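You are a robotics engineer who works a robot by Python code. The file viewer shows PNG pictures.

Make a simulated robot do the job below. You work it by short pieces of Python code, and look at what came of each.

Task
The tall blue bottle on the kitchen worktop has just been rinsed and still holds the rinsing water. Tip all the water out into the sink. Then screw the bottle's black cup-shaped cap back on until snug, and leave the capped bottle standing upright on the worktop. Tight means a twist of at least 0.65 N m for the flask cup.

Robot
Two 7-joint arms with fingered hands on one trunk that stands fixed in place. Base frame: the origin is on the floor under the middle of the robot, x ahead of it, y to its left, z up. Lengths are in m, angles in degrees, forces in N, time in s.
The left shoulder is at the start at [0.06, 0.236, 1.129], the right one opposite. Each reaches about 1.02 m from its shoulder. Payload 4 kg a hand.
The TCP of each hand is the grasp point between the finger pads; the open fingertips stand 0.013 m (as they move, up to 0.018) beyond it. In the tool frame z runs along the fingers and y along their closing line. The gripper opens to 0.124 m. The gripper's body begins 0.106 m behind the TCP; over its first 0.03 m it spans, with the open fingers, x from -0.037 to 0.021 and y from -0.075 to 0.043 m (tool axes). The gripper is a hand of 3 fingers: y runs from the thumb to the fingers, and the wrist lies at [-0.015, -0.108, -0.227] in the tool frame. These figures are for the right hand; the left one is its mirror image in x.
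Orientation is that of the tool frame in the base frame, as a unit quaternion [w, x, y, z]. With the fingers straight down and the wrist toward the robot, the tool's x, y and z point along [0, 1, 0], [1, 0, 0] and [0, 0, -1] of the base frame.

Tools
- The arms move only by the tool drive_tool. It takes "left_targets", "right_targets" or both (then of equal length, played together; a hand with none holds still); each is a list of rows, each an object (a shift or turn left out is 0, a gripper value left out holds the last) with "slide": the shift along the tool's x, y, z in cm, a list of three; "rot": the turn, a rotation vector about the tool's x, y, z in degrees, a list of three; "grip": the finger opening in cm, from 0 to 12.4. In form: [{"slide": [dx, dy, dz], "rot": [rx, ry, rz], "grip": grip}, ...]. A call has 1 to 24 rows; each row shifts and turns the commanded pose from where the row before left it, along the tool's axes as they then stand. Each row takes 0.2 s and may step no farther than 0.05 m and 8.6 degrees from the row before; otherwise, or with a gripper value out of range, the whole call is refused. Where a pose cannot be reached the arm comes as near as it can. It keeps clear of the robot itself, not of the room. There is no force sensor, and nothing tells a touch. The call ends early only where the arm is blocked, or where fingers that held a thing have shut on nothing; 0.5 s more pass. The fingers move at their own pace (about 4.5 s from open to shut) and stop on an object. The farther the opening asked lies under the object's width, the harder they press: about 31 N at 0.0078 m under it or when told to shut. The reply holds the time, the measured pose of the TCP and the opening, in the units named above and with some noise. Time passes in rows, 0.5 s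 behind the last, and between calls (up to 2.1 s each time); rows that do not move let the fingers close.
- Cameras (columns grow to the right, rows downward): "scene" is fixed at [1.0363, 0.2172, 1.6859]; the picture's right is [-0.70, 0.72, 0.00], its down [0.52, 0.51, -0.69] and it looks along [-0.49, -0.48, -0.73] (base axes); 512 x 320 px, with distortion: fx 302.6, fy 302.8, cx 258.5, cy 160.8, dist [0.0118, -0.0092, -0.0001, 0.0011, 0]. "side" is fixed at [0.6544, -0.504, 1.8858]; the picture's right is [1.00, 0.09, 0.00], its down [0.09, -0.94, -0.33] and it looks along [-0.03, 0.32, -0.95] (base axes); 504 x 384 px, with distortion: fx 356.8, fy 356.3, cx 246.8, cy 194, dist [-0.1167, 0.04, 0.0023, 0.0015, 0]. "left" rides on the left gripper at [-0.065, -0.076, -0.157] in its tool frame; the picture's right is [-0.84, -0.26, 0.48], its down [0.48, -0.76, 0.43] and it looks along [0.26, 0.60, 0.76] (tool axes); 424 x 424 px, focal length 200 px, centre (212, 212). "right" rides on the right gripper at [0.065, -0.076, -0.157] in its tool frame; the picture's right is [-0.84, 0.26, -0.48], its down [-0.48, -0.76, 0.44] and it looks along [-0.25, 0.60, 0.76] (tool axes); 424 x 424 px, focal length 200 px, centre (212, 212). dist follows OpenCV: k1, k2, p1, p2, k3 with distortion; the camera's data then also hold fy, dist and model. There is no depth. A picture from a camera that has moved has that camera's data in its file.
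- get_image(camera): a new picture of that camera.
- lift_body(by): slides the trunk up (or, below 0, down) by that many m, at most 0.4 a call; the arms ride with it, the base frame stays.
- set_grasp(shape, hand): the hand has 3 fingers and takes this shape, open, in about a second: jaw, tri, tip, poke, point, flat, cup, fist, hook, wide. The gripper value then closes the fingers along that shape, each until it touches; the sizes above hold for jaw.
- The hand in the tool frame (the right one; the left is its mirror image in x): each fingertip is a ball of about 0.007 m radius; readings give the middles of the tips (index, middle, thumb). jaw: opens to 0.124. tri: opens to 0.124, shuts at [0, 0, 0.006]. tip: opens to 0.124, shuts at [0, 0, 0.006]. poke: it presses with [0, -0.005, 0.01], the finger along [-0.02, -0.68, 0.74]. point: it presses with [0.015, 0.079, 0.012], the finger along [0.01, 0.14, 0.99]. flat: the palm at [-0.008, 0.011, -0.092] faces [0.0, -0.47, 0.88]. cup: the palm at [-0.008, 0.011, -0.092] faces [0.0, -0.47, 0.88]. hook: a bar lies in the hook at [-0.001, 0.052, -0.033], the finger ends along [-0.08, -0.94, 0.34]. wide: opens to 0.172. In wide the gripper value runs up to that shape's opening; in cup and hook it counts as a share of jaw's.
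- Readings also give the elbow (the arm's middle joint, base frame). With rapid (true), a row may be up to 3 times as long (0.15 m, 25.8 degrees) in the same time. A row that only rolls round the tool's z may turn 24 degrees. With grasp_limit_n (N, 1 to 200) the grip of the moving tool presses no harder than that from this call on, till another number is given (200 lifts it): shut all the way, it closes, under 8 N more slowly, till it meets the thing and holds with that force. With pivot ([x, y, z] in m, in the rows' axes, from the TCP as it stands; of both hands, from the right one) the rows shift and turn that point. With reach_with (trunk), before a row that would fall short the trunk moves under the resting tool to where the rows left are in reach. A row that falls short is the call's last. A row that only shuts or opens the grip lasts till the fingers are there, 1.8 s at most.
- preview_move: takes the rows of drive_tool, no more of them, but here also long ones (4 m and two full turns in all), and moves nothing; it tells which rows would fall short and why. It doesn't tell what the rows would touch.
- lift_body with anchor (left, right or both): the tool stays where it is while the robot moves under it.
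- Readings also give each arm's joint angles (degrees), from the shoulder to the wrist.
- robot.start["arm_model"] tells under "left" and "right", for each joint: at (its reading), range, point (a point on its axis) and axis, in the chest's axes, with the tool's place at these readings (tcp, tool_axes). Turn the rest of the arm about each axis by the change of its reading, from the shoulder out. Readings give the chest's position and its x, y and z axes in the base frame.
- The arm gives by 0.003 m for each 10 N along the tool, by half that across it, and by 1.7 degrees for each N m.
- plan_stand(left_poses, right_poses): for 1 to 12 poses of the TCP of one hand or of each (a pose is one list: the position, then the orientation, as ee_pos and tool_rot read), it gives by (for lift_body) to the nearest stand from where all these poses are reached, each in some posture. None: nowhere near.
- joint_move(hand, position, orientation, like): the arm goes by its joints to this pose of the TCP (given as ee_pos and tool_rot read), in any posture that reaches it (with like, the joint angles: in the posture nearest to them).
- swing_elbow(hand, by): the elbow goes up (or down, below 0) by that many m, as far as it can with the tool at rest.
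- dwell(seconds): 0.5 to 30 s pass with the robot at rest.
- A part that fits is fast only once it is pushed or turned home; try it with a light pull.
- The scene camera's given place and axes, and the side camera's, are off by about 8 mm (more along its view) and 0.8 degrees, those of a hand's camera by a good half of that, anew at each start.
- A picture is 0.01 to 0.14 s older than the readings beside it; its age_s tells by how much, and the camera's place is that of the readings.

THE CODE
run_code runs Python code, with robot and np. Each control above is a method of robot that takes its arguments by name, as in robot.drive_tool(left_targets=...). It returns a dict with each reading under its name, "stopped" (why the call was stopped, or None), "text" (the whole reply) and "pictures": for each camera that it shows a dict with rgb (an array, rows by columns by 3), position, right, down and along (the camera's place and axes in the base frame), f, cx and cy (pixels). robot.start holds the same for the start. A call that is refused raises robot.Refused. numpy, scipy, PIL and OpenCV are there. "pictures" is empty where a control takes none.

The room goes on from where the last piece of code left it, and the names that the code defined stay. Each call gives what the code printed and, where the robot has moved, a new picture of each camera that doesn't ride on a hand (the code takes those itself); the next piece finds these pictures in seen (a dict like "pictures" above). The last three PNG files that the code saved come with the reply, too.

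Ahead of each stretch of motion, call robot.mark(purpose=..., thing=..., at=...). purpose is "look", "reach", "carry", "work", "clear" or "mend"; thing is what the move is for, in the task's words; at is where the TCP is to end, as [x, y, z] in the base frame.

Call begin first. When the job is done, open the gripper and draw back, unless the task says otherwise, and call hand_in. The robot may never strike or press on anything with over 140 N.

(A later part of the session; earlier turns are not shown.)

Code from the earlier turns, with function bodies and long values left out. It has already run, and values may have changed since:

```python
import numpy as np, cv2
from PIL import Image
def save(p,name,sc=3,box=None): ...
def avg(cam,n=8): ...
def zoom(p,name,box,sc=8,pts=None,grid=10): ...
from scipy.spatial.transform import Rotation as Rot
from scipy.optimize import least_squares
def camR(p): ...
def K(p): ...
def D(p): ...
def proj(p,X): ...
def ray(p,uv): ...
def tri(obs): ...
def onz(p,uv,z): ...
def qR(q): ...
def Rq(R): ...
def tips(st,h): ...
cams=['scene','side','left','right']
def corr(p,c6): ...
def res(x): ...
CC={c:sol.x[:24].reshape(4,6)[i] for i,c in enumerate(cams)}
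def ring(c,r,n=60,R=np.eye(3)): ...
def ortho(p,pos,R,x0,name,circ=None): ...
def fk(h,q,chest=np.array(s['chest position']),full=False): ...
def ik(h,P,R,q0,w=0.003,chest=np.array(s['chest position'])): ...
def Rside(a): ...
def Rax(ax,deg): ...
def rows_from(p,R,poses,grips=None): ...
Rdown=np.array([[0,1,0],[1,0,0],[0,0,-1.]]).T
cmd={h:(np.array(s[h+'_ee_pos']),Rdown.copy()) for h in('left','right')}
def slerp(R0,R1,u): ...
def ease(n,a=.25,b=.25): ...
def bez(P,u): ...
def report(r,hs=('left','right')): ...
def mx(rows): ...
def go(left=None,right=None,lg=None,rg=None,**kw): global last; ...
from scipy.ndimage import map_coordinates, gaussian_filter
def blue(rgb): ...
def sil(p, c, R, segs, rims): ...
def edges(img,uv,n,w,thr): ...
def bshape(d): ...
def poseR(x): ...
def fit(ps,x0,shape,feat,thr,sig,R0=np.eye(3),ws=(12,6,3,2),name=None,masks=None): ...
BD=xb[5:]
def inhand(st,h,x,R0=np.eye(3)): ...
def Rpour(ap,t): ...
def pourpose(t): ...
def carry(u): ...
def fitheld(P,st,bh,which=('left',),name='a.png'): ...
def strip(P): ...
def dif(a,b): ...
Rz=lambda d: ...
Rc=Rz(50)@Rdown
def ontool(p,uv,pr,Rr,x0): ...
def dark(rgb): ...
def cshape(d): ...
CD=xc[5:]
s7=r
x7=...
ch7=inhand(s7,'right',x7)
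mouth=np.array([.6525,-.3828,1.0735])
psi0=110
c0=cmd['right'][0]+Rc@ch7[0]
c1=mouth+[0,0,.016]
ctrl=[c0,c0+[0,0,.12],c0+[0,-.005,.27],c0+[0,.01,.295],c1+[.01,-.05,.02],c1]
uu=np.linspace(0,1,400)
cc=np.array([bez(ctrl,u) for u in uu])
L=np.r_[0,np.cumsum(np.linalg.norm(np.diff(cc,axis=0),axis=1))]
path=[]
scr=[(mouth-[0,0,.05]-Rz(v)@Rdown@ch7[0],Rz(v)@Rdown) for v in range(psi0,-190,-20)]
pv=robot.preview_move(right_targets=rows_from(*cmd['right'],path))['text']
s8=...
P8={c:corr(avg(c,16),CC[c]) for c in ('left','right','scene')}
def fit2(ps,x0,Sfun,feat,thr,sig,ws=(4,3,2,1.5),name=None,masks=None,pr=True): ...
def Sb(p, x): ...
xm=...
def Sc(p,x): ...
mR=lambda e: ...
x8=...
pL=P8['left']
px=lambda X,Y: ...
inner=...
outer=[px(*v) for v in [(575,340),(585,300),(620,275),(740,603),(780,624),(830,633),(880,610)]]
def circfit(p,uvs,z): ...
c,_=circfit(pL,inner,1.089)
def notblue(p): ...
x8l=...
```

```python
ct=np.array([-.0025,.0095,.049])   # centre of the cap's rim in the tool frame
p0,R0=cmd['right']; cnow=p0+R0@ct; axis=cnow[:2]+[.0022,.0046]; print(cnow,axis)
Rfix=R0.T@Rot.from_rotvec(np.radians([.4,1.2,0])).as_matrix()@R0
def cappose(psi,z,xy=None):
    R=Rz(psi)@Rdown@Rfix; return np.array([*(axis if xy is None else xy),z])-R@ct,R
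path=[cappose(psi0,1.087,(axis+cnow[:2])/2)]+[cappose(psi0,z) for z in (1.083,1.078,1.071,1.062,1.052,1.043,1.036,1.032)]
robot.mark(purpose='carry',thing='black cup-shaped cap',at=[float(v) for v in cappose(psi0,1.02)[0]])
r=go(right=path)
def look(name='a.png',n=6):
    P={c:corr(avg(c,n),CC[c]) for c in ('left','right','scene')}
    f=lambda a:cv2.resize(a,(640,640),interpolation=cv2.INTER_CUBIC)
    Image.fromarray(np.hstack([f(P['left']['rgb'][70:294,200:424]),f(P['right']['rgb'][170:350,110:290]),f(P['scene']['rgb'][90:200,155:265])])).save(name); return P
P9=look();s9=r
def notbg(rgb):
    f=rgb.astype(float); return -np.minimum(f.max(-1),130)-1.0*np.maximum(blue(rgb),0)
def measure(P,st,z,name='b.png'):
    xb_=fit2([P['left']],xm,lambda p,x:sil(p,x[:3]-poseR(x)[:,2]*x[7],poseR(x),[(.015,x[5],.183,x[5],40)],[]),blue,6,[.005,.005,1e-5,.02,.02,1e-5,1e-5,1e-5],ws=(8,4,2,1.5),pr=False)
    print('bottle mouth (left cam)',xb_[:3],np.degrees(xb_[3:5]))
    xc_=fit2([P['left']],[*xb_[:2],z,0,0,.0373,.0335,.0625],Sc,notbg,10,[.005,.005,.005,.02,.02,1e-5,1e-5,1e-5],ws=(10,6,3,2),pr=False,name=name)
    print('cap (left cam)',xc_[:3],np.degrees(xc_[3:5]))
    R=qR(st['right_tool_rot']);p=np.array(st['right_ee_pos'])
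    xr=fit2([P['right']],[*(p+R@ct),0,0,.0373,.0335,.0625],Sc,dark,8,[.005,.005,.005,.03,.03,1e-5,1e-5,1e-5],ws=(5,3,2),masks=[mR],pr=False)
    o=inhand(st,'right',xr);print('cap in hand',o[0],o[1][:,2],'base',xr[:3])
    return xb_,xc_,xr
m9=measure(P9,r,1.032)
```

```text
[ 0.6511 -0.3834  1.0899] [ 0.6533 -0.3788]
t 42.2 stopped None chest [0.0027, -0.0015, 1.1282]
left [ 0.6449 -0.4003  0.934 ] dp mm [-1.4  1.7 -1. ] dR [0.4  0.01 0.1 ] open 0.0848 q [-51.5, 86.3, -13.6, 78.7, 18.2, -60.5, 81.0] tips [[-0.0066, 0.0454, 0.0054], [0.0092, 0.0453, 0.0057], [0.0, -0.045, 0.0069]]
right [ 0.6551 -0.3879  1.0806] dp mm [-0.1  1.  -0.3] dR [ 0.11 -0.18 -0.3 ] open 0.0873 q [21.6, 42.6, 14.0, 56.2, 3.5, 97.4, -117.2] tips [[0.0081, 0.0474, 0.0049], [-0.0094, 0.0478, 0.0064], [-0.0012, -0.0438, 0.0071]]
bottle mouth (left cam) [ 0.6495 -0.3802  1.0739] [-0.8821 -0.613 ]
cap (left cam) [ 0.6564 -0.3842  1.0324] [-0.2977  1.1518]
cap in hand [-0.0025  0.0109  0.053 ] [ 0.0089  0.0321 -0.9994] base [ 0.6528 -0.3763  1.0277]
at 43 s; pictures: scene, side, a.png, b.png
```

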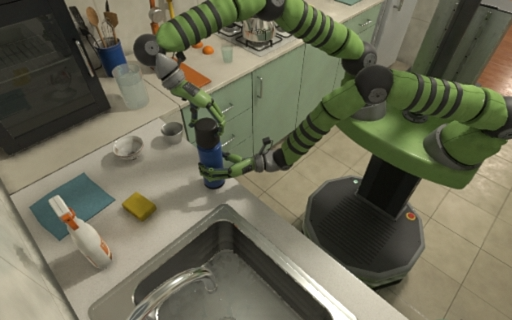

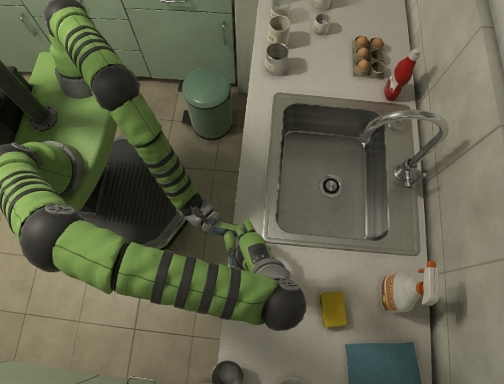

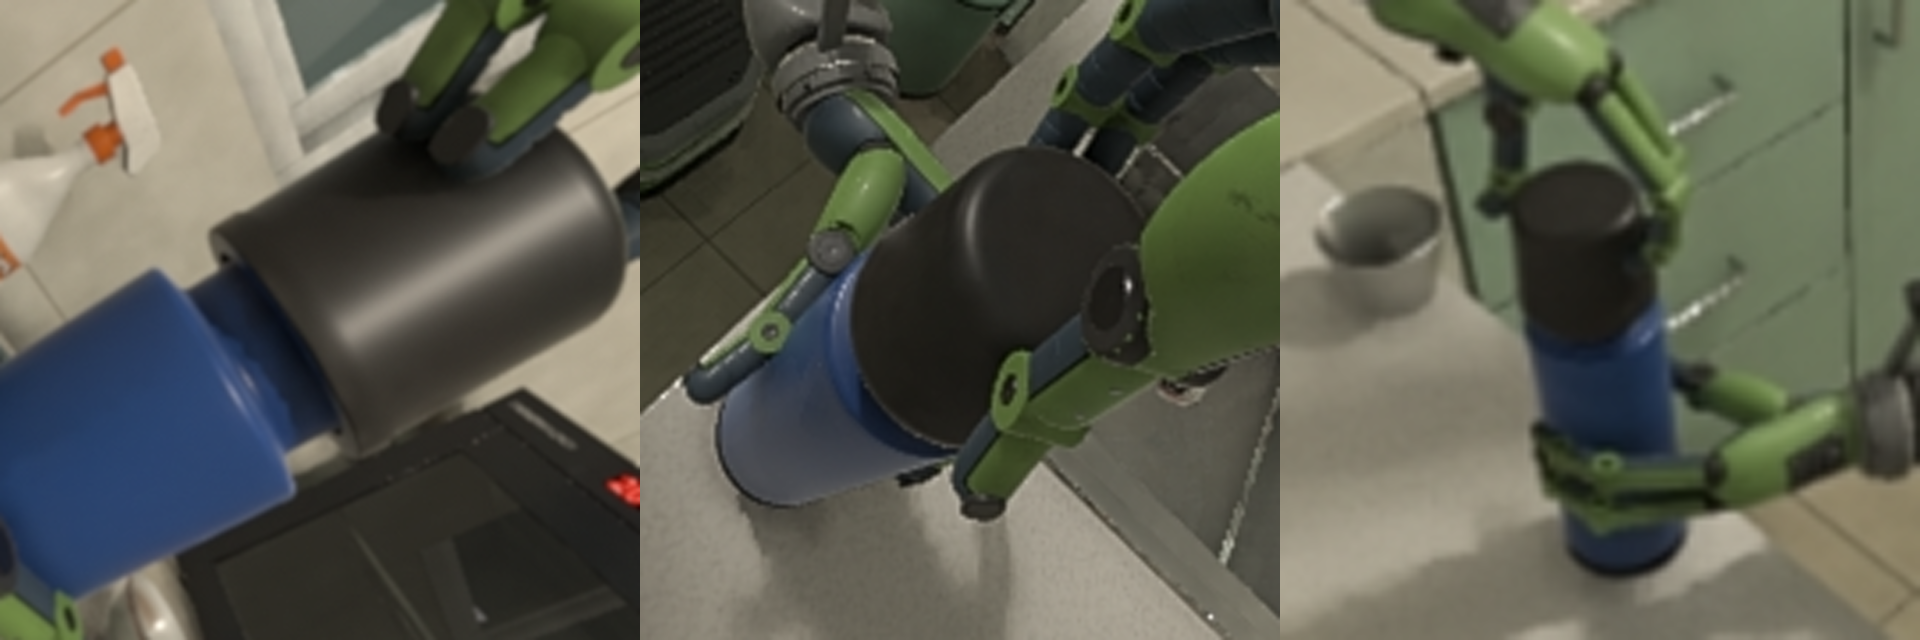

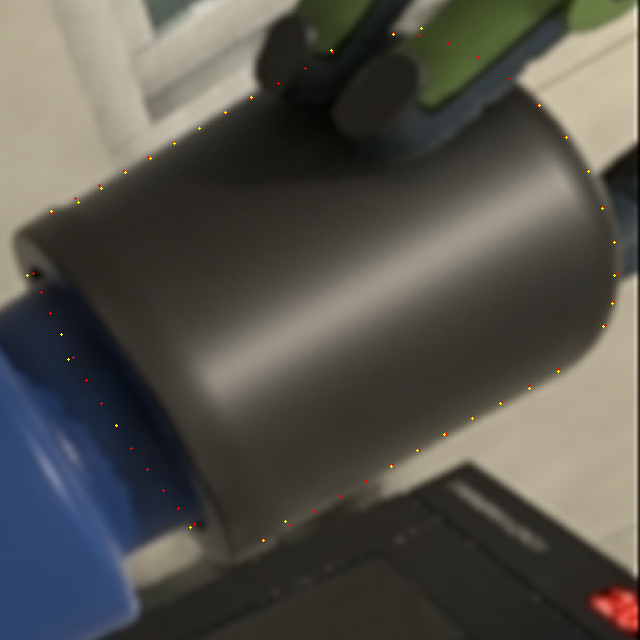

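```python
pL0=dict(P9['left']); ax0=np.array([.6515,-.3815,0]); vd=ax0-pL0['position'];vd[2]=0;vd/=np.linalg.norm(vd);lat=np.array([vd[1],-vd[0],0])
us_=np.arange(-.055,.055,.0002);zs_=np.arange(1.11,.985,-.0002)
U,Z=np.meshgrid(us_,zs_);UV=proj(pL0,ax0+U.reshape(-1,1)*lat+Z.reshape(-1,1)*[0,0,1]).reshape(*U.shape,2).astype(np.float32)
def rect(rgb,lines=True):
    im=cv2.remap(rgb,UV[...,0],UV[...,1],cv2.INTER_CUBIC)
    if lines:
        for z in np.arange(.99,1.11,.01):
            k=int((1.11-z)/.0002);cv2.line(im,(0,k),(50,k),(255,0,0),1);cv2.line(im,(500,k),(550,k),(255,0,0),1);cv2.putText(im,'%.2f'%z,(0,k-2),0,.35,(255,0,0))
        for u in(-.0367,.0367): k=int((u+.055)/.0002);im[::6,k]=(255,0,0)
    return im
def gap(rgb):
    im=rect(rgb,False).astype(float)[...,0];o=[]
    for u in(-.034,.034):
        k=int((u+.055)/.0002);pr=im[:,k-4:k+5].mean(1);g=np.gradient(gaussian_filter(pr,2));m=(zs_>1.012)&(zs_<1.04);m2=(zs_>1.0)&(zs_<1.016)
        o+=[zs_[m][g[m].argmax()],zs_[m2][g[m2].argmin()]]
    k=275;pr=im[:,k-10:k+11].mean(1);g=np.gradient(gaussian_filter(blue(rect(rgb,False))[:,k-10:k+11].mean(1),2));m=(zs_>1.005)&(zs_<1.05)
    return np.array(o+[zs_[m][g[m].argmax()]])
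print(gap(P9['left']['rgb']))
ims=[rect(P9['left']['rgb'])]
zc=1.032;gprev=gap(P9['left']['rgb']);g9=gprev
for zs in ([1.028,1.025,1.023],[1.021,1.0195]):
    r=go(right=[cappose(psi0,z) for z in zs]);zc=zs[-1]
    im=avg('left',3)['rgb'];g=gap(im);print(zc,g);ims.append(rect(im))
    if (g[0]-g9[0])-(zc-1.032)>.0012: break
Image.fromarray(np.hstack(ims)).save('b.png')
```

```text
[1.0276 1.0128 1.0146 1.0128 1.0354]
t 43.5 stopped None chest [0.0026, -0.0015, 1.1282]
left [ 0.6449 -0.4005  0.934 ] dp mm [-1.4  1.5 -1. ] dR [0.4  0.01 0.1 ] open 0.0848 q [-51.5, 86.3, -13.5, 78.7, 18.2, -60.5, 81.0] tips [[-0.0079, 0.0445, 0.0053], [0.0092, 0.0453, 0.0057], [0.0, -0.045, 0.0069]]
right [ 0.653  -0.3879  1.0746] dp mm [-2.2  1.   2.7] dR [ 0.23 -0.16 -0.19] open 0.0873 q [21.0, 42.6, 11.9, 57.0, 4.8, 96.7, -118.4] tips [[0.0081, 0.0474, 0.0049], [-0.0094, 0.0478, 0.0064], [-0.0013, -0.0445, 0.0082]]
1.023 [1.0216 1.0128 1.0248 1.013  1.0162]
at 44 s; pictures: scene, side, b.png
```

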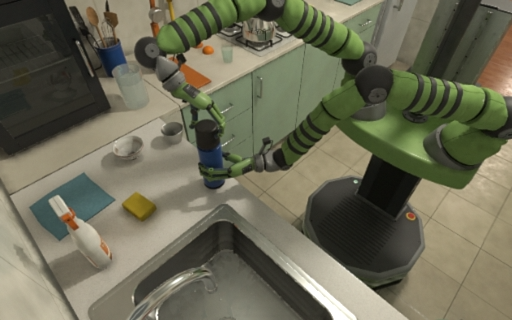

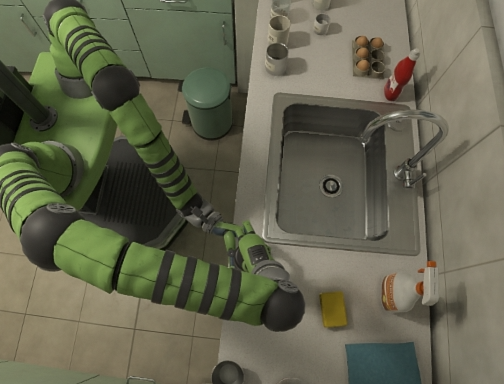

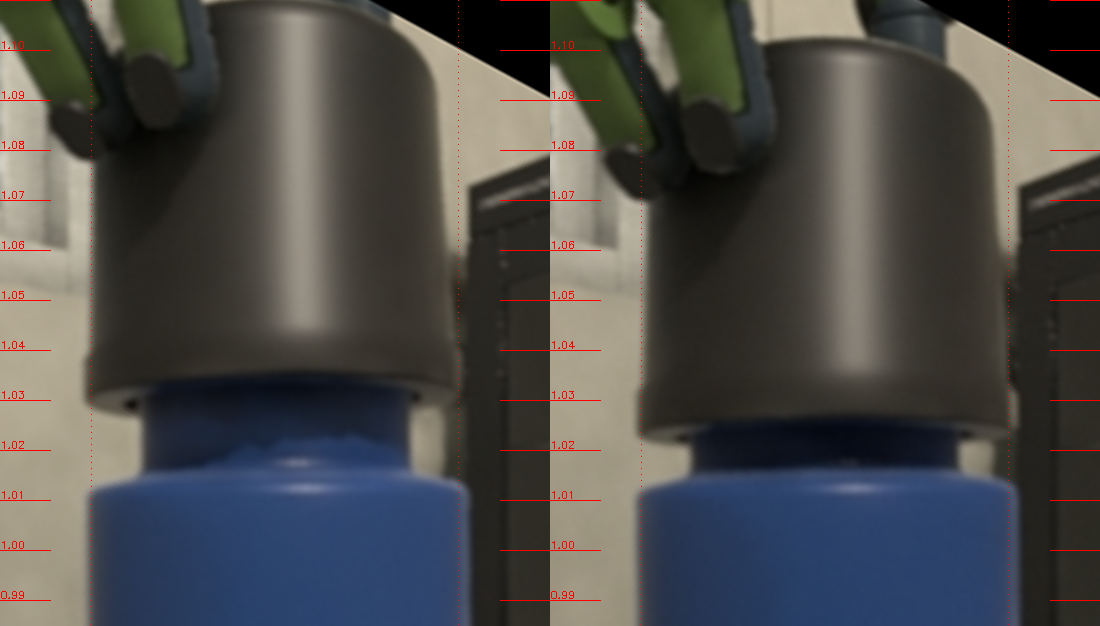

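```python
def capz(rgb):
    im=rect(rgb,False).astype(float)[...,0];o=[]
    for u in(-.033,.0305):
        k=int((u+.055)/.0002);pr=im[:,k-4:k+5].mean(1);g=np.gradient(gaussian_filter(pr,2));m=(zs_>1.012)&(zs_<1.04);o.append(zs_[m][g[m].argmax()])
    pr=im[:,265:300].mean(1);g=np.gradient(gaussian_filter(pr,2));m=(zs_>1.014)&(zs_<1.030);o.append(zs_[m][g[m].argmin()])
    return np.array(o)
print(capz(im))
robot.mark(purpose='work',thing='black cup-shaped cap',at=[float(v) for v in cappose(-160,1.019)[0]])
r=go(right=[cappose(p,z) for p,z in [(106,1.0225),(98,1.022),(88,1.0217),(80,1.0215)]]);psi=80;zc=1.0215
P10=look();s10=r;print(capz(P10['left']['rgb']))
Image.fromarray(np.hstack([ims[-1],rect(P10['left']['rgb'])])).save('b.png')
```

```text
[1.0214 1.0218 1.0272]
t 45.2 stopped None chest [0.0022, -0.0013, 1.1282]
left [ 0.6451 -0.4004  0.9358] dp mm [-1.2  1.6  0.8] dR [ 0.41  0.01 -0.12] open 0.0848 q [-51.5, 86.3, -13.6, 78.6, 18.0, -60.5, 81.1] tips [[-0.0079, 0.0445, 0.0053], [0.0092, 0.0453, 0.0057], [0.0, -0.045, 0.0069]]
right [ 0.6495 -0.3886  1.0736] dp mm [-0.4 -0.1  3.2] dR [0.29 0.09 0.36] open 0.0874 q [23.7, 33.0, 9.3, 72.8, 13.9, 74.7, -100.4] tips [[0.0073, 0.0484, 0.0055], [-0.0094, 0.0478, 0.0064], [-0.0013, -0.0438, 0.0077]]
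[1.021  1.0216 1.0264]
at 46 s; pictures: scene, side, a.png, b.png
```

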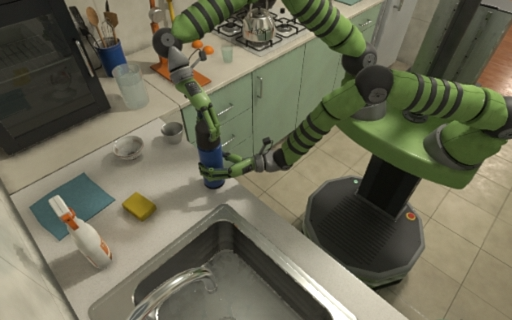

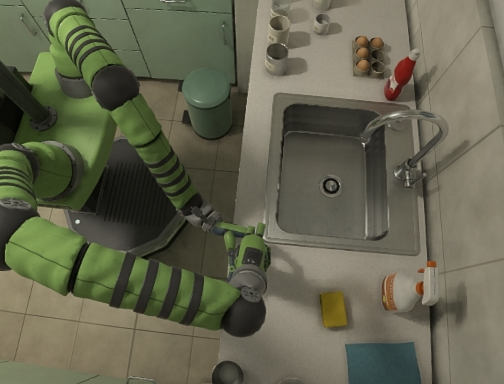

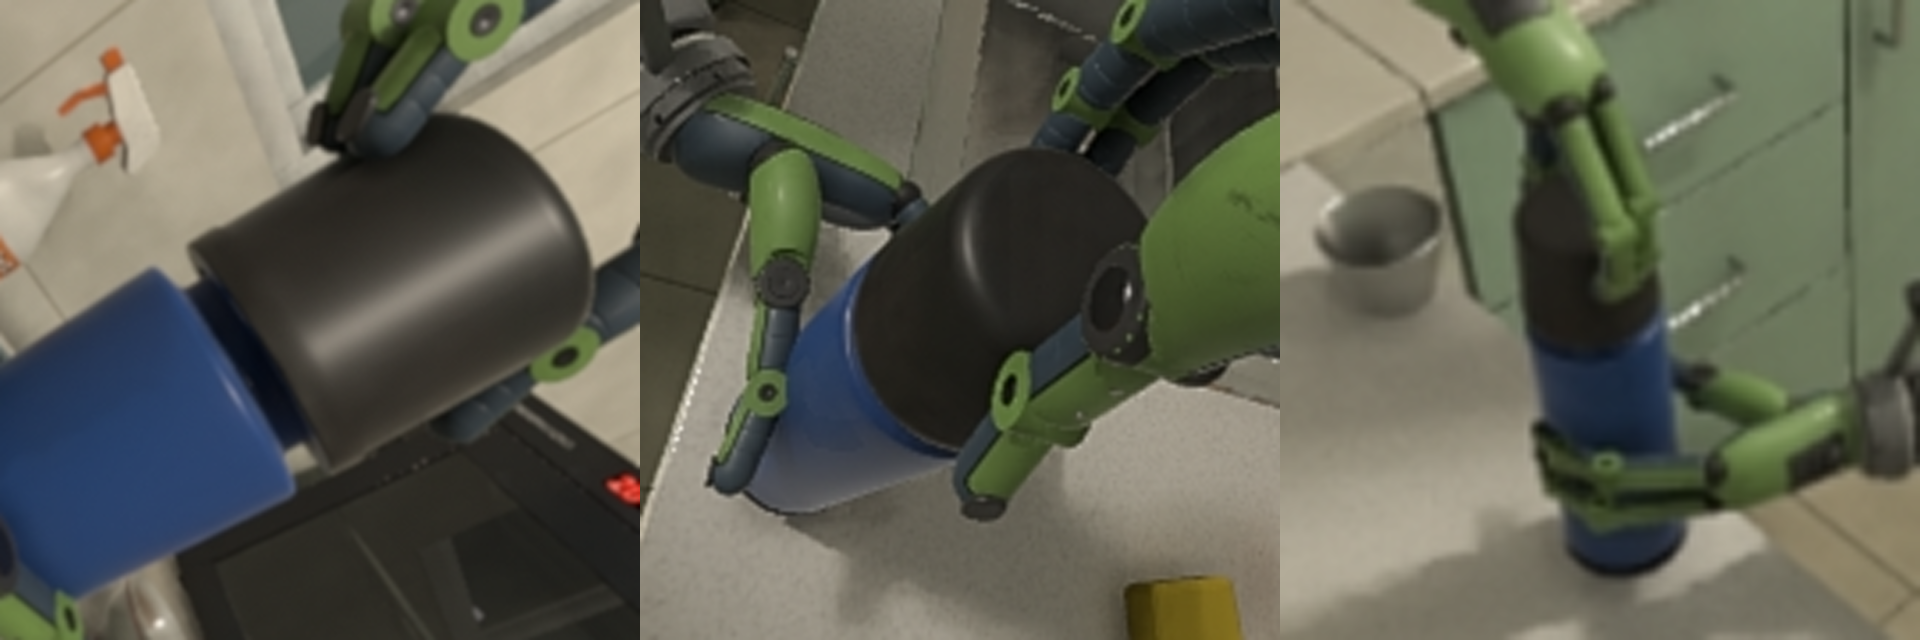

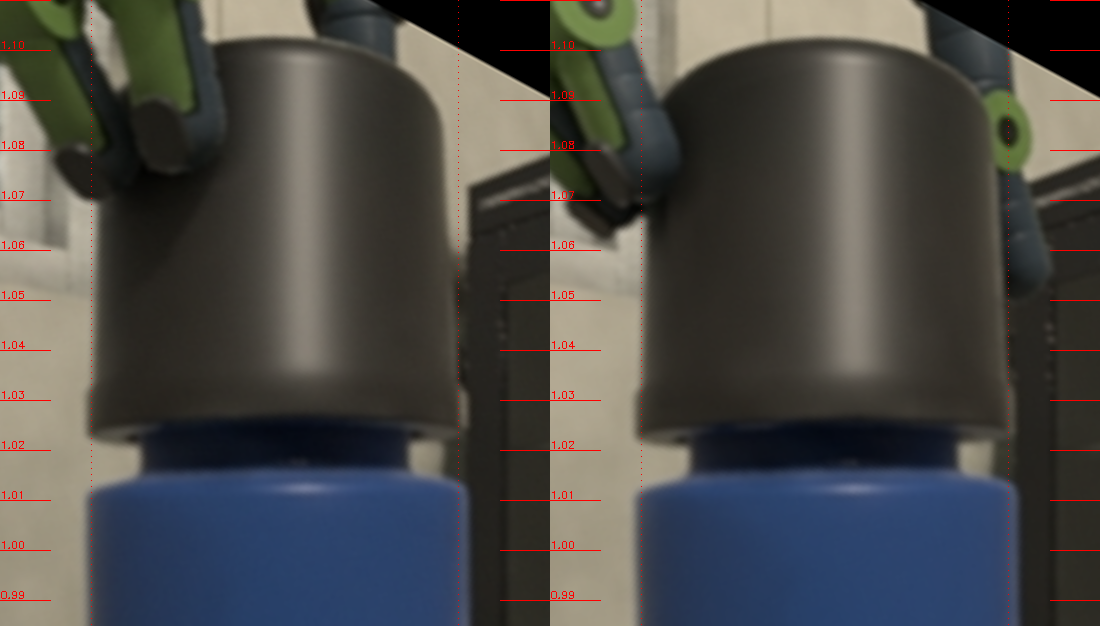

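```python
def turn(p1,z1,n,a=.2,b=.2,xy1=None):
    global psi,zc,axis
    xy1=axis if xy1 is None else np.array(xy1)
    path=[cappose(psi+(p1-psi)*u,zc+(z1-zc)*u,axis+(xy1-axis)*u) for u in ease(n,a,b)]
    r=go(right=path);psi=p1;zc=z1;axis=xy1;return r
r=turn(-40,1.0207,13)
P11=look();s11=r;print(capz(P11['left']['rgb']))
Image.fromarray(np.hstack([rect(P10['left']['rgb']),rect(P11['left']['rgb'])])).save('b.png')
```

```text
Traceback (most recent call last):
  File "code28", line 7, in <module>
    r=turn(-40,1.0207,13)
  File "code28", line 6, in turn
    r=go(right=path);psi=p1;zc=z1;axis=xy1;return r
  File "code12", line 21, in go
    r=robot.drive_tool(**a,**kw)
Refused: row 4 steps farther than a row can; nothing moved
at 46 s; pictures: scene, side
```

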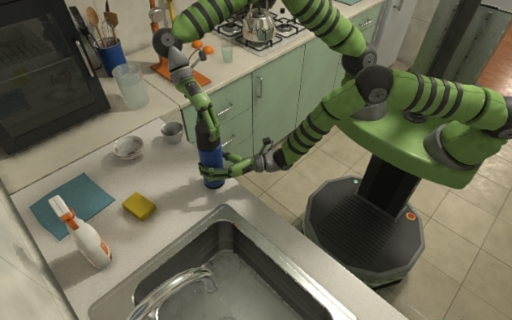

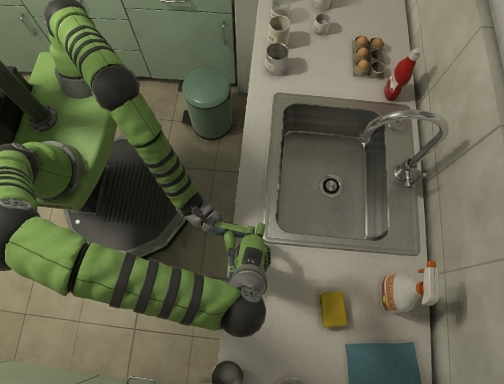

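```python
r=turn(-40,1.0207,16,.1,.1)
P11=look();s11=r;print(capz(P11['left']['rgb']))
Image.fromarray(np.hstack([rect(P10['left']['rgb']),rect(P11['left']['rgb'])])).save('b.png')
```

```text
t 49.2 stopped None chest [0.0028, -0.0012, 1.1298]
left [ 0.6452 -0.3991  0.9351] dp mm [-1.1  2.9  0.1] dR [ 0.41  0.31 -0.08] open 0.0846 q [-51.4, 86.2, -13.5, 78.7, 18.0, -60.2, 81.2] tips [[-0.0086, 0.0453, 0.007], [0.0092, 0.0453, 0.0057], [0.0002, -0.0453, 0.0071]]
right [ 0.6459 -0.3717  1.072 ] dp mm [-0.6 -0.7  2.4] dR [-0.57 -0.8   0.3 ] open 0.088 q [-51.2, 36.8, -72.4, 107.7, -6.2, 18.6, 35.8] tips [[0.0073, 0.0484, 0.0055], [-0.0101, 0.0493, 0.0056], [-0.0026, -0.0422, 0.0071]]
[1.0196 1.0208 1.025 ]
at 50 s; pictures: scene, side, a.png, b.png
```

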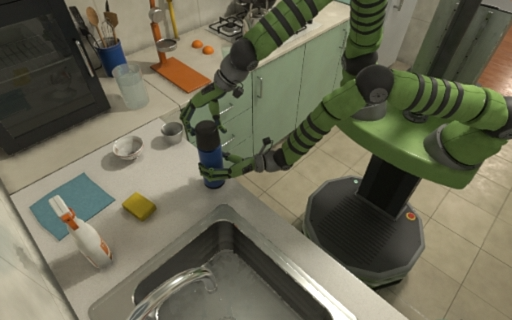

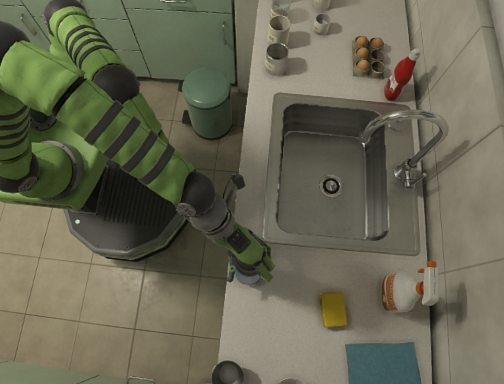

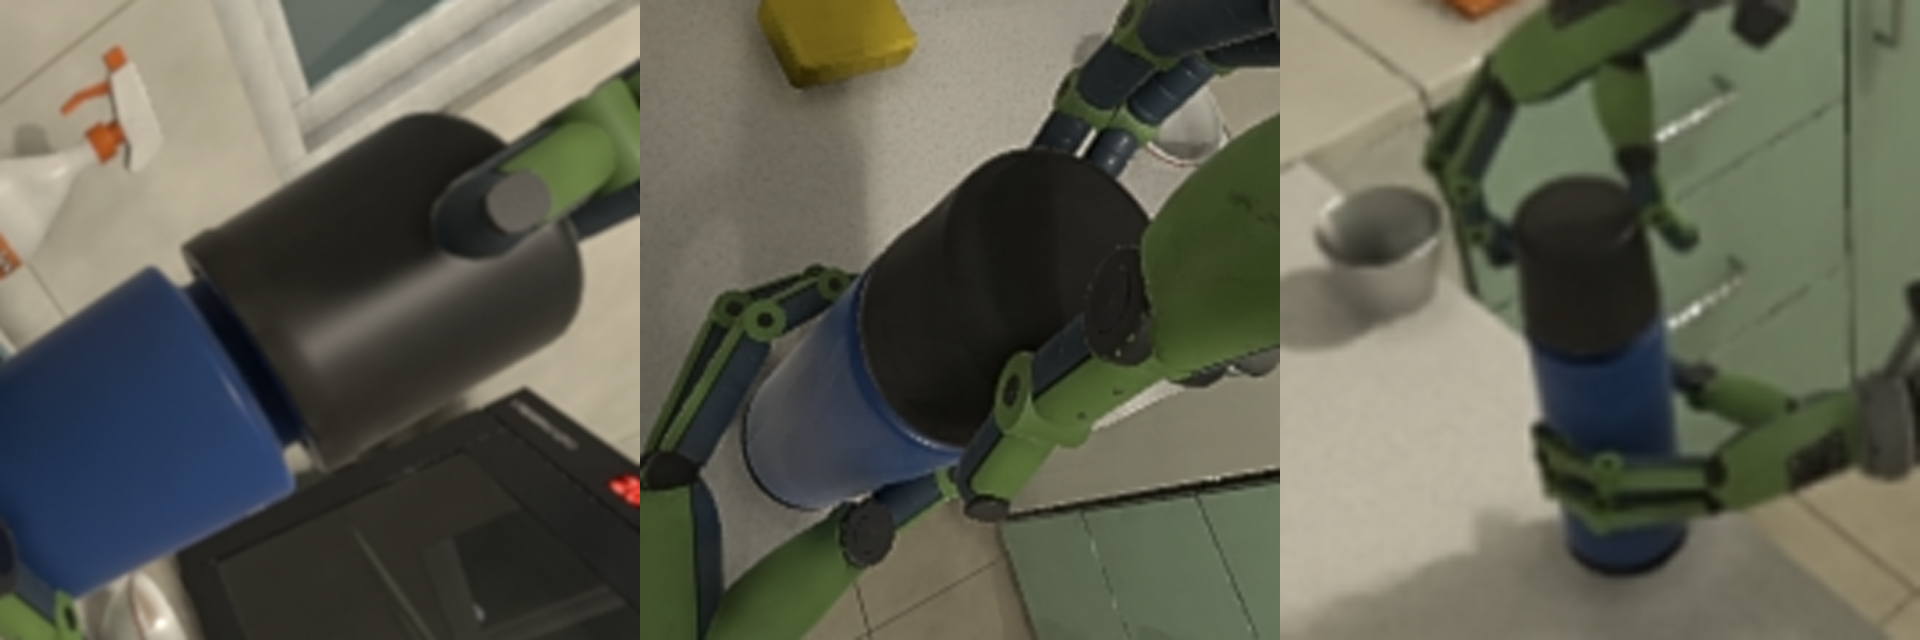

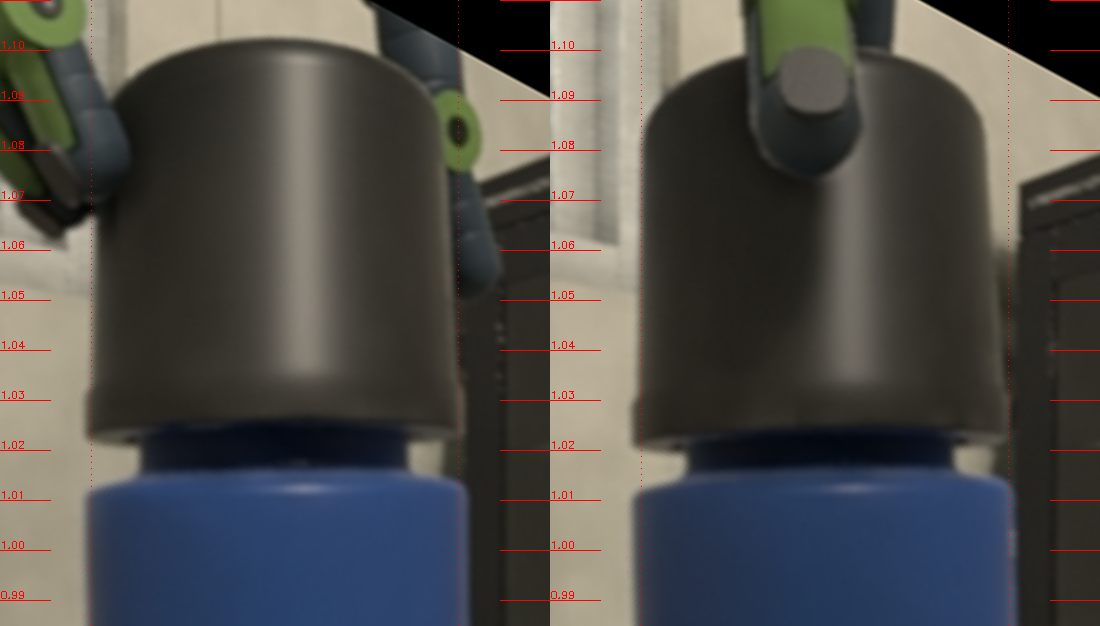

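```python
pv=robot.preview_move(right_targets=rows_from(*cmd['right'],[cappose(p,1.02) for p in range(-50,-211,-10)]))['text'];print(pv)
r=turn(-160,1.0196,16,.1,.1,xy1=axis+[-.0006,-.0014])
P12=look();s12=r;print(capz(P12['left']['rgb']))
Image.fromarray(np.hstack([rect(P11['left']['rgb']),rect(P12['left']['rgb'])])).save('b.png')
```

```text
right hand would fall short: row 14, 15, 16, 17 (row 14: joint 6 at its end (1 is at the shoulder); short by 0.001 m and 4.0 degrees; the last pose is in reach with the trunk moved by 0.05 m; with reach_with the robot looks for a place from which the rows are in reach)
right fingertips at the last pose, as now bent (base frame): [[0.615, -0.366, 1.065], [0.622, -0.351, 1.065], [0.698, -0.404, 1.063]]
t 53.4 stopped None chest [0.0027, -0.0021, 1.129]
left [ 0.6457 -0.3994  0.9346] dp mm [-0.6  2.6 -0.4] dR [ 0.37  0.24 -0.12] open 0.0847 q [-51.5, 86.2, -13.5, 78.6, 18.0, -60.2, 81.1] tips [[-0.0081, 0.0465, 0.0069], [0.0085, 0.0477, 0.0058], [0.0005, -0.0454, 0.0079]]
right [ 0.6602 -0.3789  1.0719] dp mm [-2.6 -0.6  3.4] dR [-0.65  0.76  0.04] open 0.0881 q [-23.8, 65.6, -73.5, 53.4, 13.9, 109.0, 131.3] tips [[0.0073, 0.0484, 0.0055], [-0.0101, 0.0493, 0.0056], [-0.0013, -0.0425, 0.0077]]
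[1.0188 1.0188 1.0238]
at 53 s; pictures: scene, side, a.png, b.png
```

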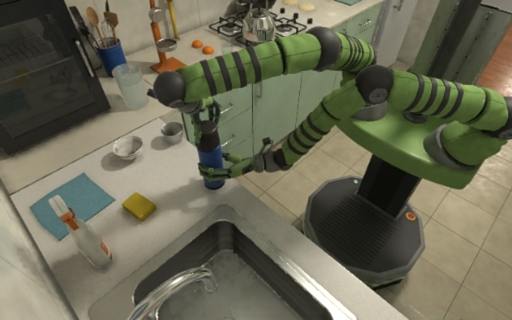

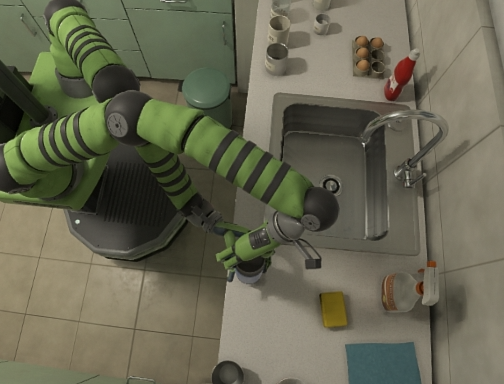

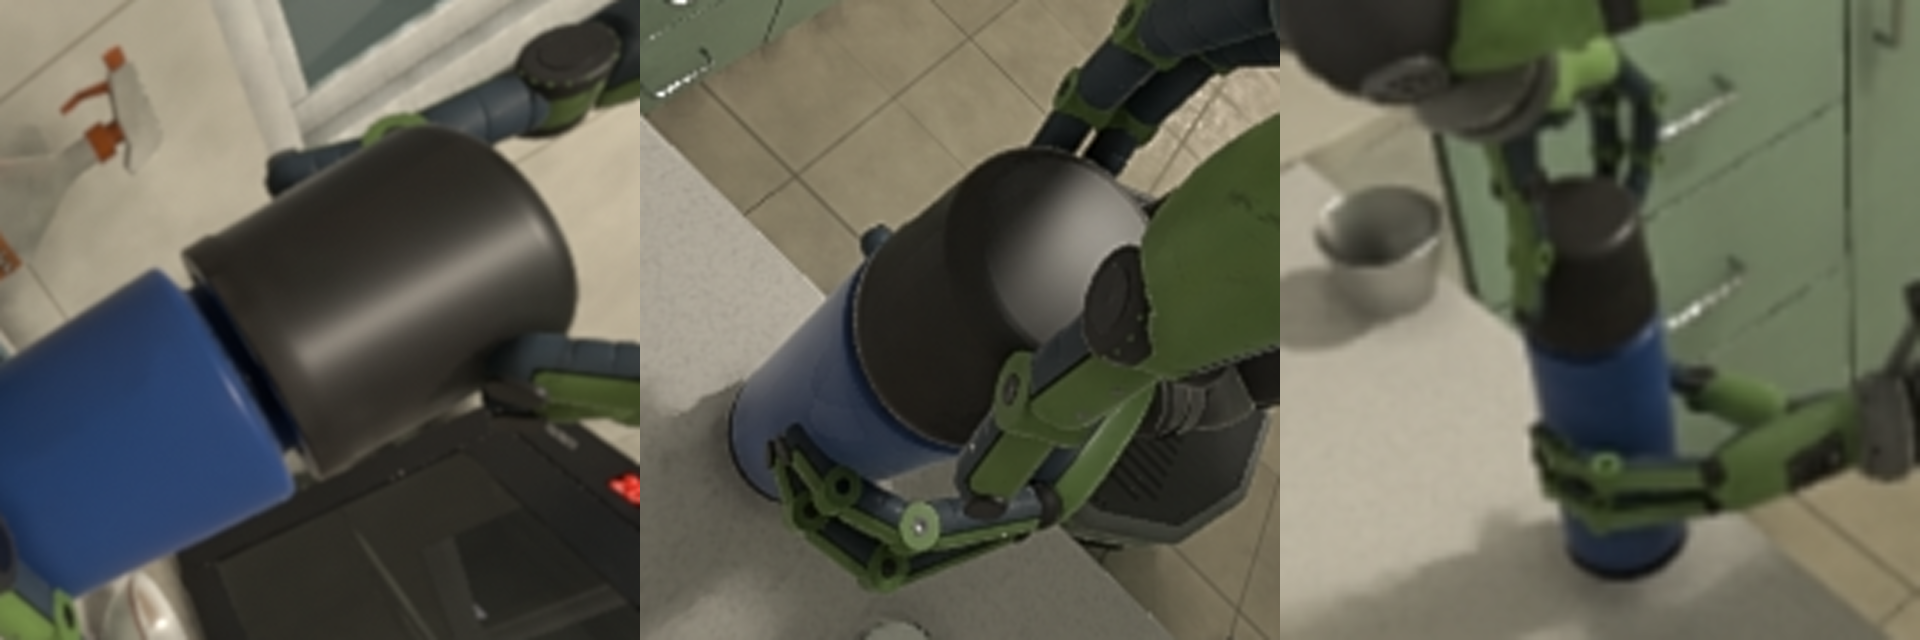

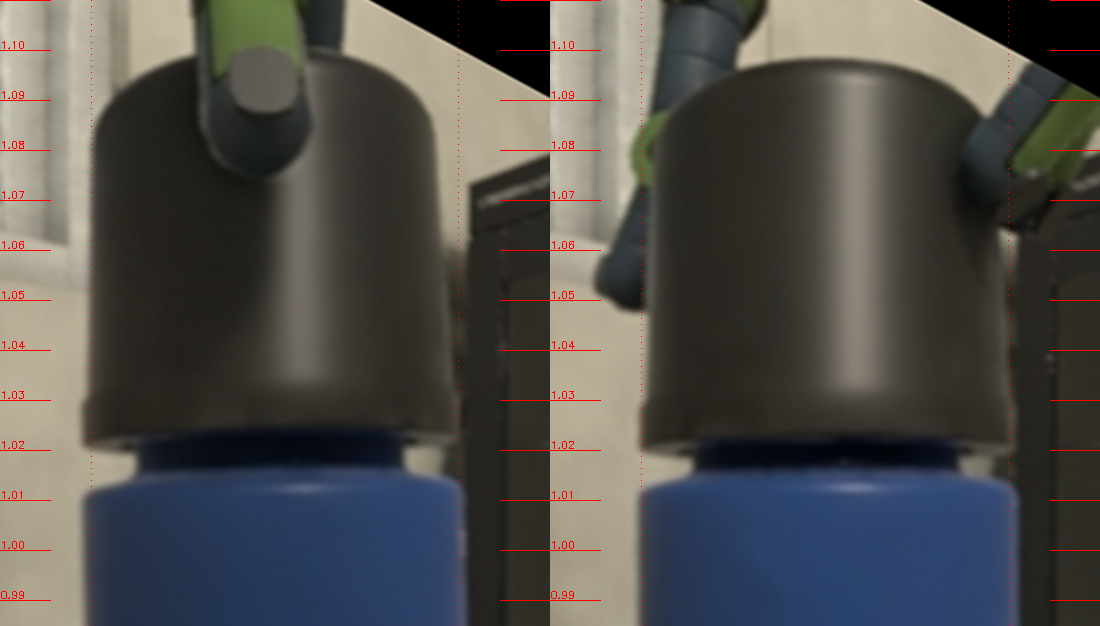

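```python
gt=np.array([-.002,.0105,-.007])
def grippose(psi,z,tilt=8,xy=None):
    R=Rz(psi)@Rax([0,1,0],-tilt)@Rdown; return np.array([*(axis if xy is None else xy),z])-R@gt,R
p,R=grippose(0,1.0665);print('thumb z',(p+R@[0,-.024,-.017])[2],'finger z',(p+R@[0,.042,.003])[2],'wrist',p+R@[-.015,-.108,-.227])
axis_old=axis.copy(); axis=np.array([.6522,-.3800])
path=[]
for u in ease(34,.1,.1):
    ps_=-160+255*u; w=np.clip((u-.1)/.6,0,1);w=w*w*(3-2*w)
    a_=cappose(ps_,1.0196,axis_old);b_=grippose(ps_,1.0665)
    path.append((a_[0]*(1-w)+b_[0]*w,slerp(a_[1],b_[1],w)))
print(mx(rows_from(*cmd['right'],path)))
pv=robot.preview_move(right_targets=rows_from(*cmd['right'],path[::3]+[grippose(v,1.064) for v in range(75,-146,-20)]))['text'];print(pv)
if pv.startswith('every'):
    robot.mark(purpose='reach',thing='black cup-shaped cap',at=[float(v) for v in path[-1][0]])
    r=go(right=[cmd['right']]+path[:23],rg=[11]+[None]*23)
    if not r['stopped']: r=go(right=path[23:])
    P13=look();s13=r;print(capz(P13['left']['rgb']))
    Image.fromarray(np.hstack([rect(P12['left']['rgb']),rect(P13['left']['rgb'])])).save('b.png')
```

```text
thumb z 1.0716012087042934 finger z 1.0609812719928264 wrist [ 0.5047 -0.3932  1.2679]
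(np.float64(0.17), np.float64(8.34))
every row is in reach
right fingertips at the last pose, as now bent (base frame): [[0.624, -0.409, 1.057], [0.614, -0.396, 1.057], [0.693, -0.351, 1.042]]
t 60.9 stopped None chest [0.0016, -0.0019, 1.128]
left [ 0.6445 -0.4016  0.9346] dp mm [-1.8  0.4 -0.4] dR [0.4  0.01 0.1 ] open 0.0847 q [-51.5, 86.2, -13.6, 78.7, 18.2, -60.4, 81.0] tips [[-0.0081, 0.0465, 0.0069], [0.0088, 0.0453, 0.0057], [-0.0003, -0.0446, 0.0075]]
right [ 0.6412 -0.3809  1.0592] dp mm [-1.4  0.   1.1] dR [0.15 0.06 0.2 ] open 0.1093 q [45.8, 17.5, 34.4, 108.5, -4.6, 15.0, -37.7] tips [[0.0084, 0.0618, 0.0051], [-0.0093, 0.0615, 0.005], [0.0002, -0.0638, 0.004]]
t 63.7 stopped None chest [0.0028, -0.0035, 1.1291]
left [ 0.6445 -0.4017  0.9345] dp mm [-1.8  0.3 -0.5] dR [0.4  0.01 0.1 ] open 0.085 q [-51.5, 86.3, -13.5, 78.7, 18.2, -60.6, 81.0] tips [[-0.0081, 0.0465, 0.0069], [0.0102, 0.047, 0.0057], [0.0012, -0.0436, 0.0087]]
right [ 0.6498 -0.3888  1.0581] dp mm [-1.2  0.8 -0. ] dR [ 0.27 -0.1  -0.06] open 0.1093 q [45.7, 48.3, 52.4, 64.6, -11.5, 86.6, -96.3] tips [[0.0084, 0.0618, 0.0051], [-0.0093, 0.0615, 0.005], [0.0002, -0.0638, 0.004]]
[1.0188 1.0186 1.0216]
at 64 s; pictures: scene, side, a.png, b.png
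```

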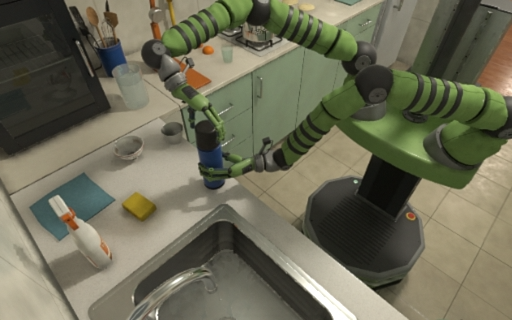

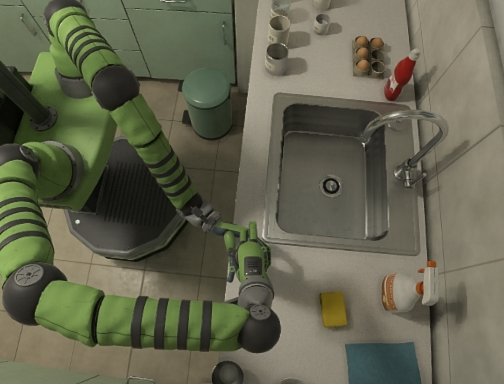

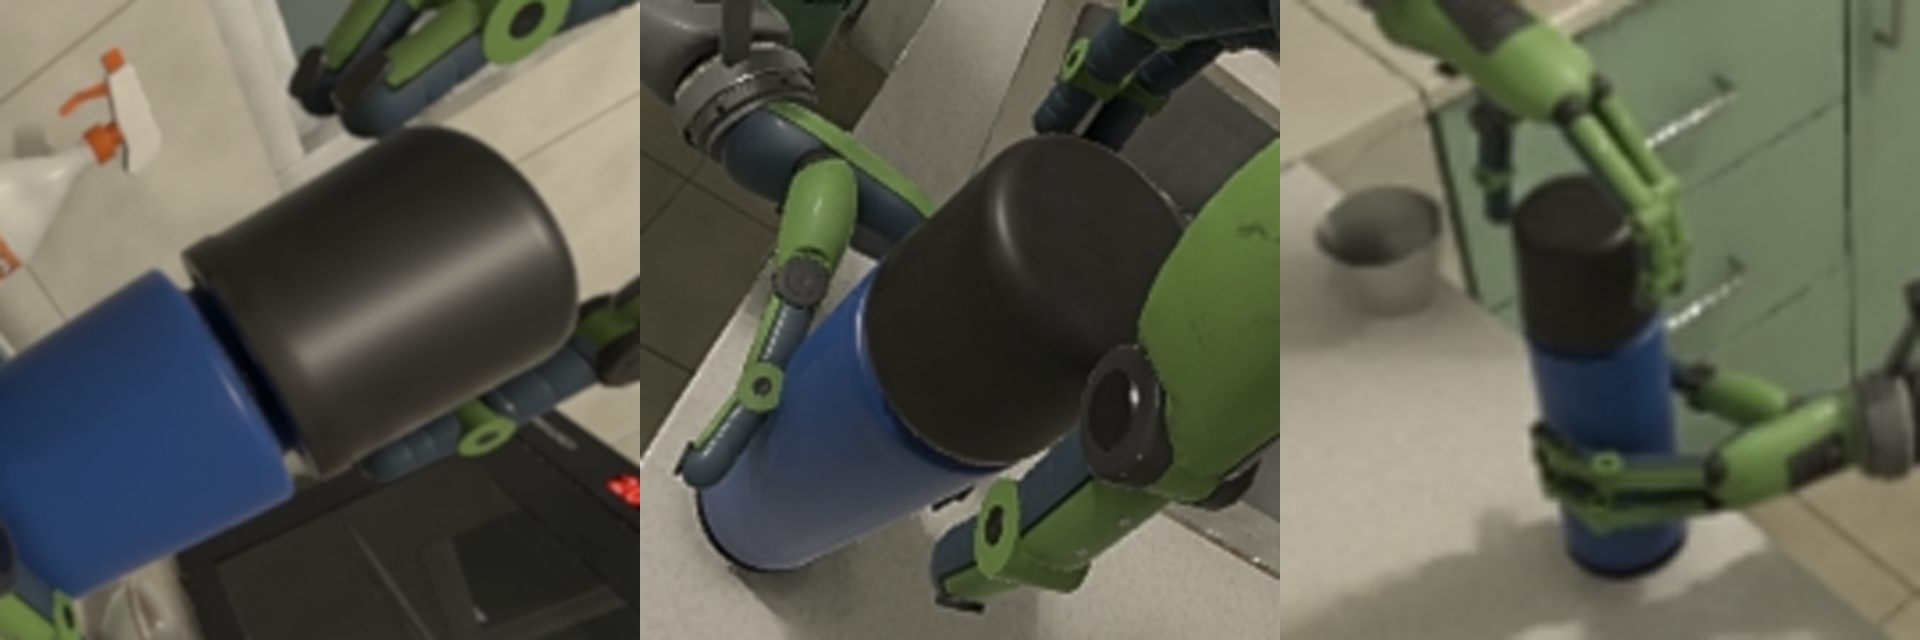

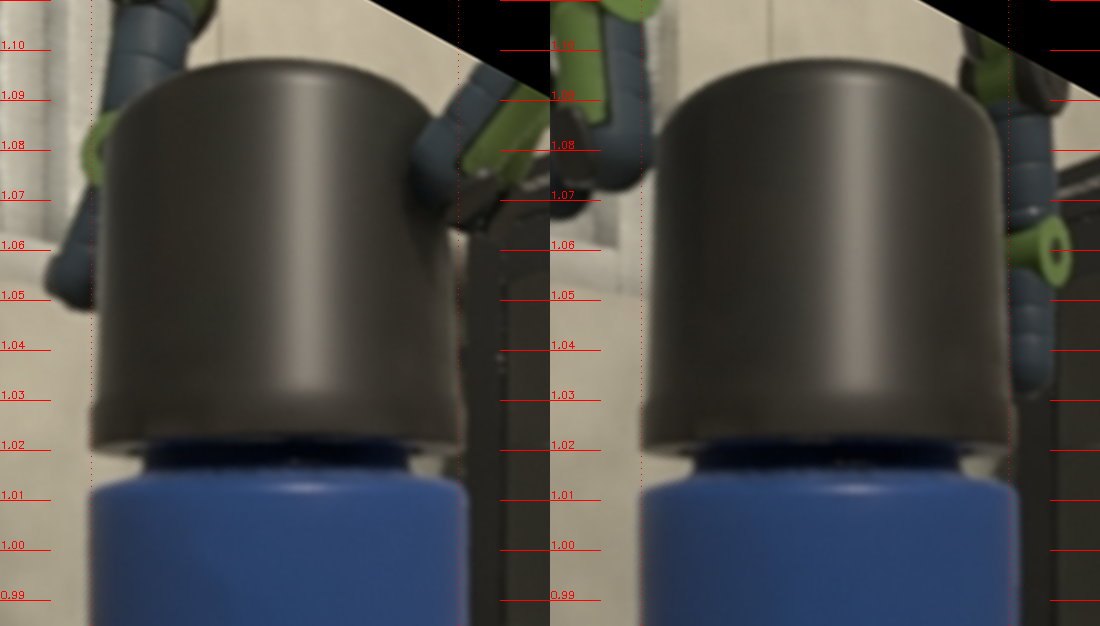

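```python
refL=P13['left']
def gray(a): return cv2.cvtColor(a,cv2.COLOR_RGB2GRAY)
mask=np.zeros((424,424),np.uint8);mask[5:140,5:255]=255;mask[290:420,250:420]=255;mask[345:420,60:200]=255
def nrm(a):
    g=gray(a).astype(np.float32)+8; return np.clip(128+160*np.log(g/cv2.GaussianBlur(g,(0,0),6)),0,255).astype(np.uint8)
fp=cv2.goodFeaturesToTrack(gray(refL['rgb']),80,.02,7,mask=mask)
def leftrot(rgb):
    q,st,_=cv2.calcOpticalFlowPyrLK(nrm(refL['rgb']),nrm(rgb),fp,None,winSize=(17,17),maxLevel=2)
    a=np.array([ray(refL,v[0])[1] for v in fp]);b=np.array([ray(refL,v[0])[1] for v in q]);w=st[:,0].astype(float)
    for i in range(6):
        R=Rot.align_vectors(a,b,weights=w)[0];e=np.linalg.norm(R.apply(b)-a,axis=1);w=st[:,0]/(1+(e/.002)**2)
    return np.degrees(R.as_rotvec()).round(2)
for P in (P9,P10,P11,P12): print(leftrot(P['left']['rgb']))
psi=95;zg=1.0665;log=[]
def turn2(d,n,dz=None):
    global psi,zg
    dz=-.004*d/360 if dz is None else dz
    r=go(right=[grippose(psi-d*u,zg+dz*u) for u in np.arange(1,n+1)/n]);psi-=d;zg+=dz
    im=avg('left',1)['rgb'];lr=leftrot(im);dR=np.degrees(Rot.from_matrix(qR(r['right_tool_rot'])@cmd['right'][1].T).as_rotvec())
    print('>>> psi',psi,'cap',capz(im),'left cam rot',lr,'right give',dR.round(2));log.append((psi,im,r));return r,lr,dR
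robot.mark(purpose='work',thing='black cup-shaped cap',at=[float(v) for v in grippose(-100,1.064)[0]])
r=go(right=[cmd['right']],rg=[0]); print(leftrot(avg('left',1)['rgb']))
for i in range(3):
    r,lr,dR=turn2(34,4,-.0013 if i==0 else None)
    if r['stopped'] or dR[2]>.8 or lr[2]<-.7: break
P14=look()
Image.fromarray(np.hstack([rect(P13['left']['rgb']),rect(P14['left']['rgb'])])).save('b.png')
```

```text
[-0.   -0.02 -0.01]
[-0.01 -0.04 -0.1 ]
[-0.07  0.19 -0.05]
[ 0.03  0.12 -0.08]
t 65.7 stopped None chest [0.0027, -0.0035, 1.1291]
left [ 0.6446 -0.402   0.9348] dp mm [-1.7  0.  -0.2] dR [0.4  0.01 0.1 ] open 0.0851 q [-51.5, 86.3, -13.5, 78.6, 18.3, -60.6, 80.9] tips [[-0.0081, 0.0465, 0.0069], [0.0102, 0.047, 0.0057], [0.0012, -0.0436, 0.0087]]
right [ 0.6499 -0.3885  1.0583] dp mm [-1.1  1.1  0.2] dR [ 0.61  0.03 -0.06] open 0.0857 q [45.7, 48.3, 52.5, 64.5, -11.3, 86.6, -96.2] tips [[0.0081, 0.0455, 0.0049], [-0.0104, 0.0468, 0.0056], [-0.0016, -0.0437, 0.0081]]
[-0.05 -0.06  0.01]
t 67.2 stopped None chest [0.0023, -0.0035, 1.1291]
left [ 0.6449 -0.401   0.9345] dp mm [-1.4  1.  -0.5] dR [ 0.36 -0.05 -0.08] open 0.0851 q [-51.5, 86.4, -13.6, 78.5, 18.0, -60.6, 81.1] tips [[-0.0081, 0.0465, 0.0069], [0.0088, 0.046, 0.0058], [-0.0004, -0.0452, 0.0078]]
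right [ 0.6453 -0.3868  1.0574] dp mm [-0.6  0.5  0.6] dR [ 0.45 -0.3   0.09] open 0.0857 q [56.0, 35.3, 51.4, 86.7, -2.6, 53.4, -78.0] tips [[0.0093, 0.0455, 0.0054], [-0.009, 0.0473, 0.0051], [-0.0006, -0.0429, 0.0093]]
>>> psi 61 cap [1.0182 1.0188 1.0226] left cam rot [-0.03 -0.09 -0.19] right give [ 0.45 -0.3   0.09]
t 68.5 stopped None chest [0.0031, -0.0014, 1.1291]
left [ 0.6447 -0.4005  0.9346] dp mm [-1.6  1.5 -0.4] dR [ 0.4   0.01 -0.26] open 0.0851 q [-51.4, 86.3, -13.6, 78.6, 17.8, -60.5, 81.3] tips [[-0.0081, 0.0465, 0.0069], [0.0088, 0.046, 0.0058], [-0.0004, -0.0452, 0.0078]]
right [ 0.643  -0.3826  1.0584] dp mm [ 0.1 -0.1  2. ] dR [ 0.44 -0.49  0.16] open 0.0857 q [53.3, 21.6, 42.5, 104.6, 1.7, 22.0, -53.7] tips [[0.0086, 0.0454, 0.006], [-0.009, 0.0473, 0.0051], [-0.0002, -0.045, 0.0085]]
>>> psi 27 cap [1.0178 1.0186 1.0222] left cam rot [-0.05 -0.05 -0.25] right give [ 0.44 -0.49  0.16]
t 70.5 stopped None chest [0.003, -0.0011, 1.1291]
left [ 0.6436 -0.4021  0.9355] dp mm [-2.7 -0.1  0.5] dR [ 0.34  0.06 -1.36] open 0.0824 q [-51.2, 86.2, -13.7, 78.7, 16.1, -60.1, 82.0] tips [[-0.0081, 0.0431, 0.0064], [0.0101, 0.0438, 0.0054], [-0.0003, -0.0437, 0.0081]]
right [ 0.6443 -0.374   1.0582] dp mm [1.2 2.9 2.1] dR [ 0.24 -1.02  1.58] open 0.0845 q [-18.8, 15.9, -34.1, 114.9, -29.0, 1.8, 15.3] tips [[0.0104, 0.0453, 0.0047], [-0.0081, 0.0469, 0.0061], [0.0014, -0.0432, 0.009]]
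>>> psi -7 cap [1.0174 1.0208 1.0228] left cam rot [ 0.04 -0.04 -1.37] right give [ 0.24 -1.02  1.58]
at 70 s; pictures: scene, side, a.png, b.png
```

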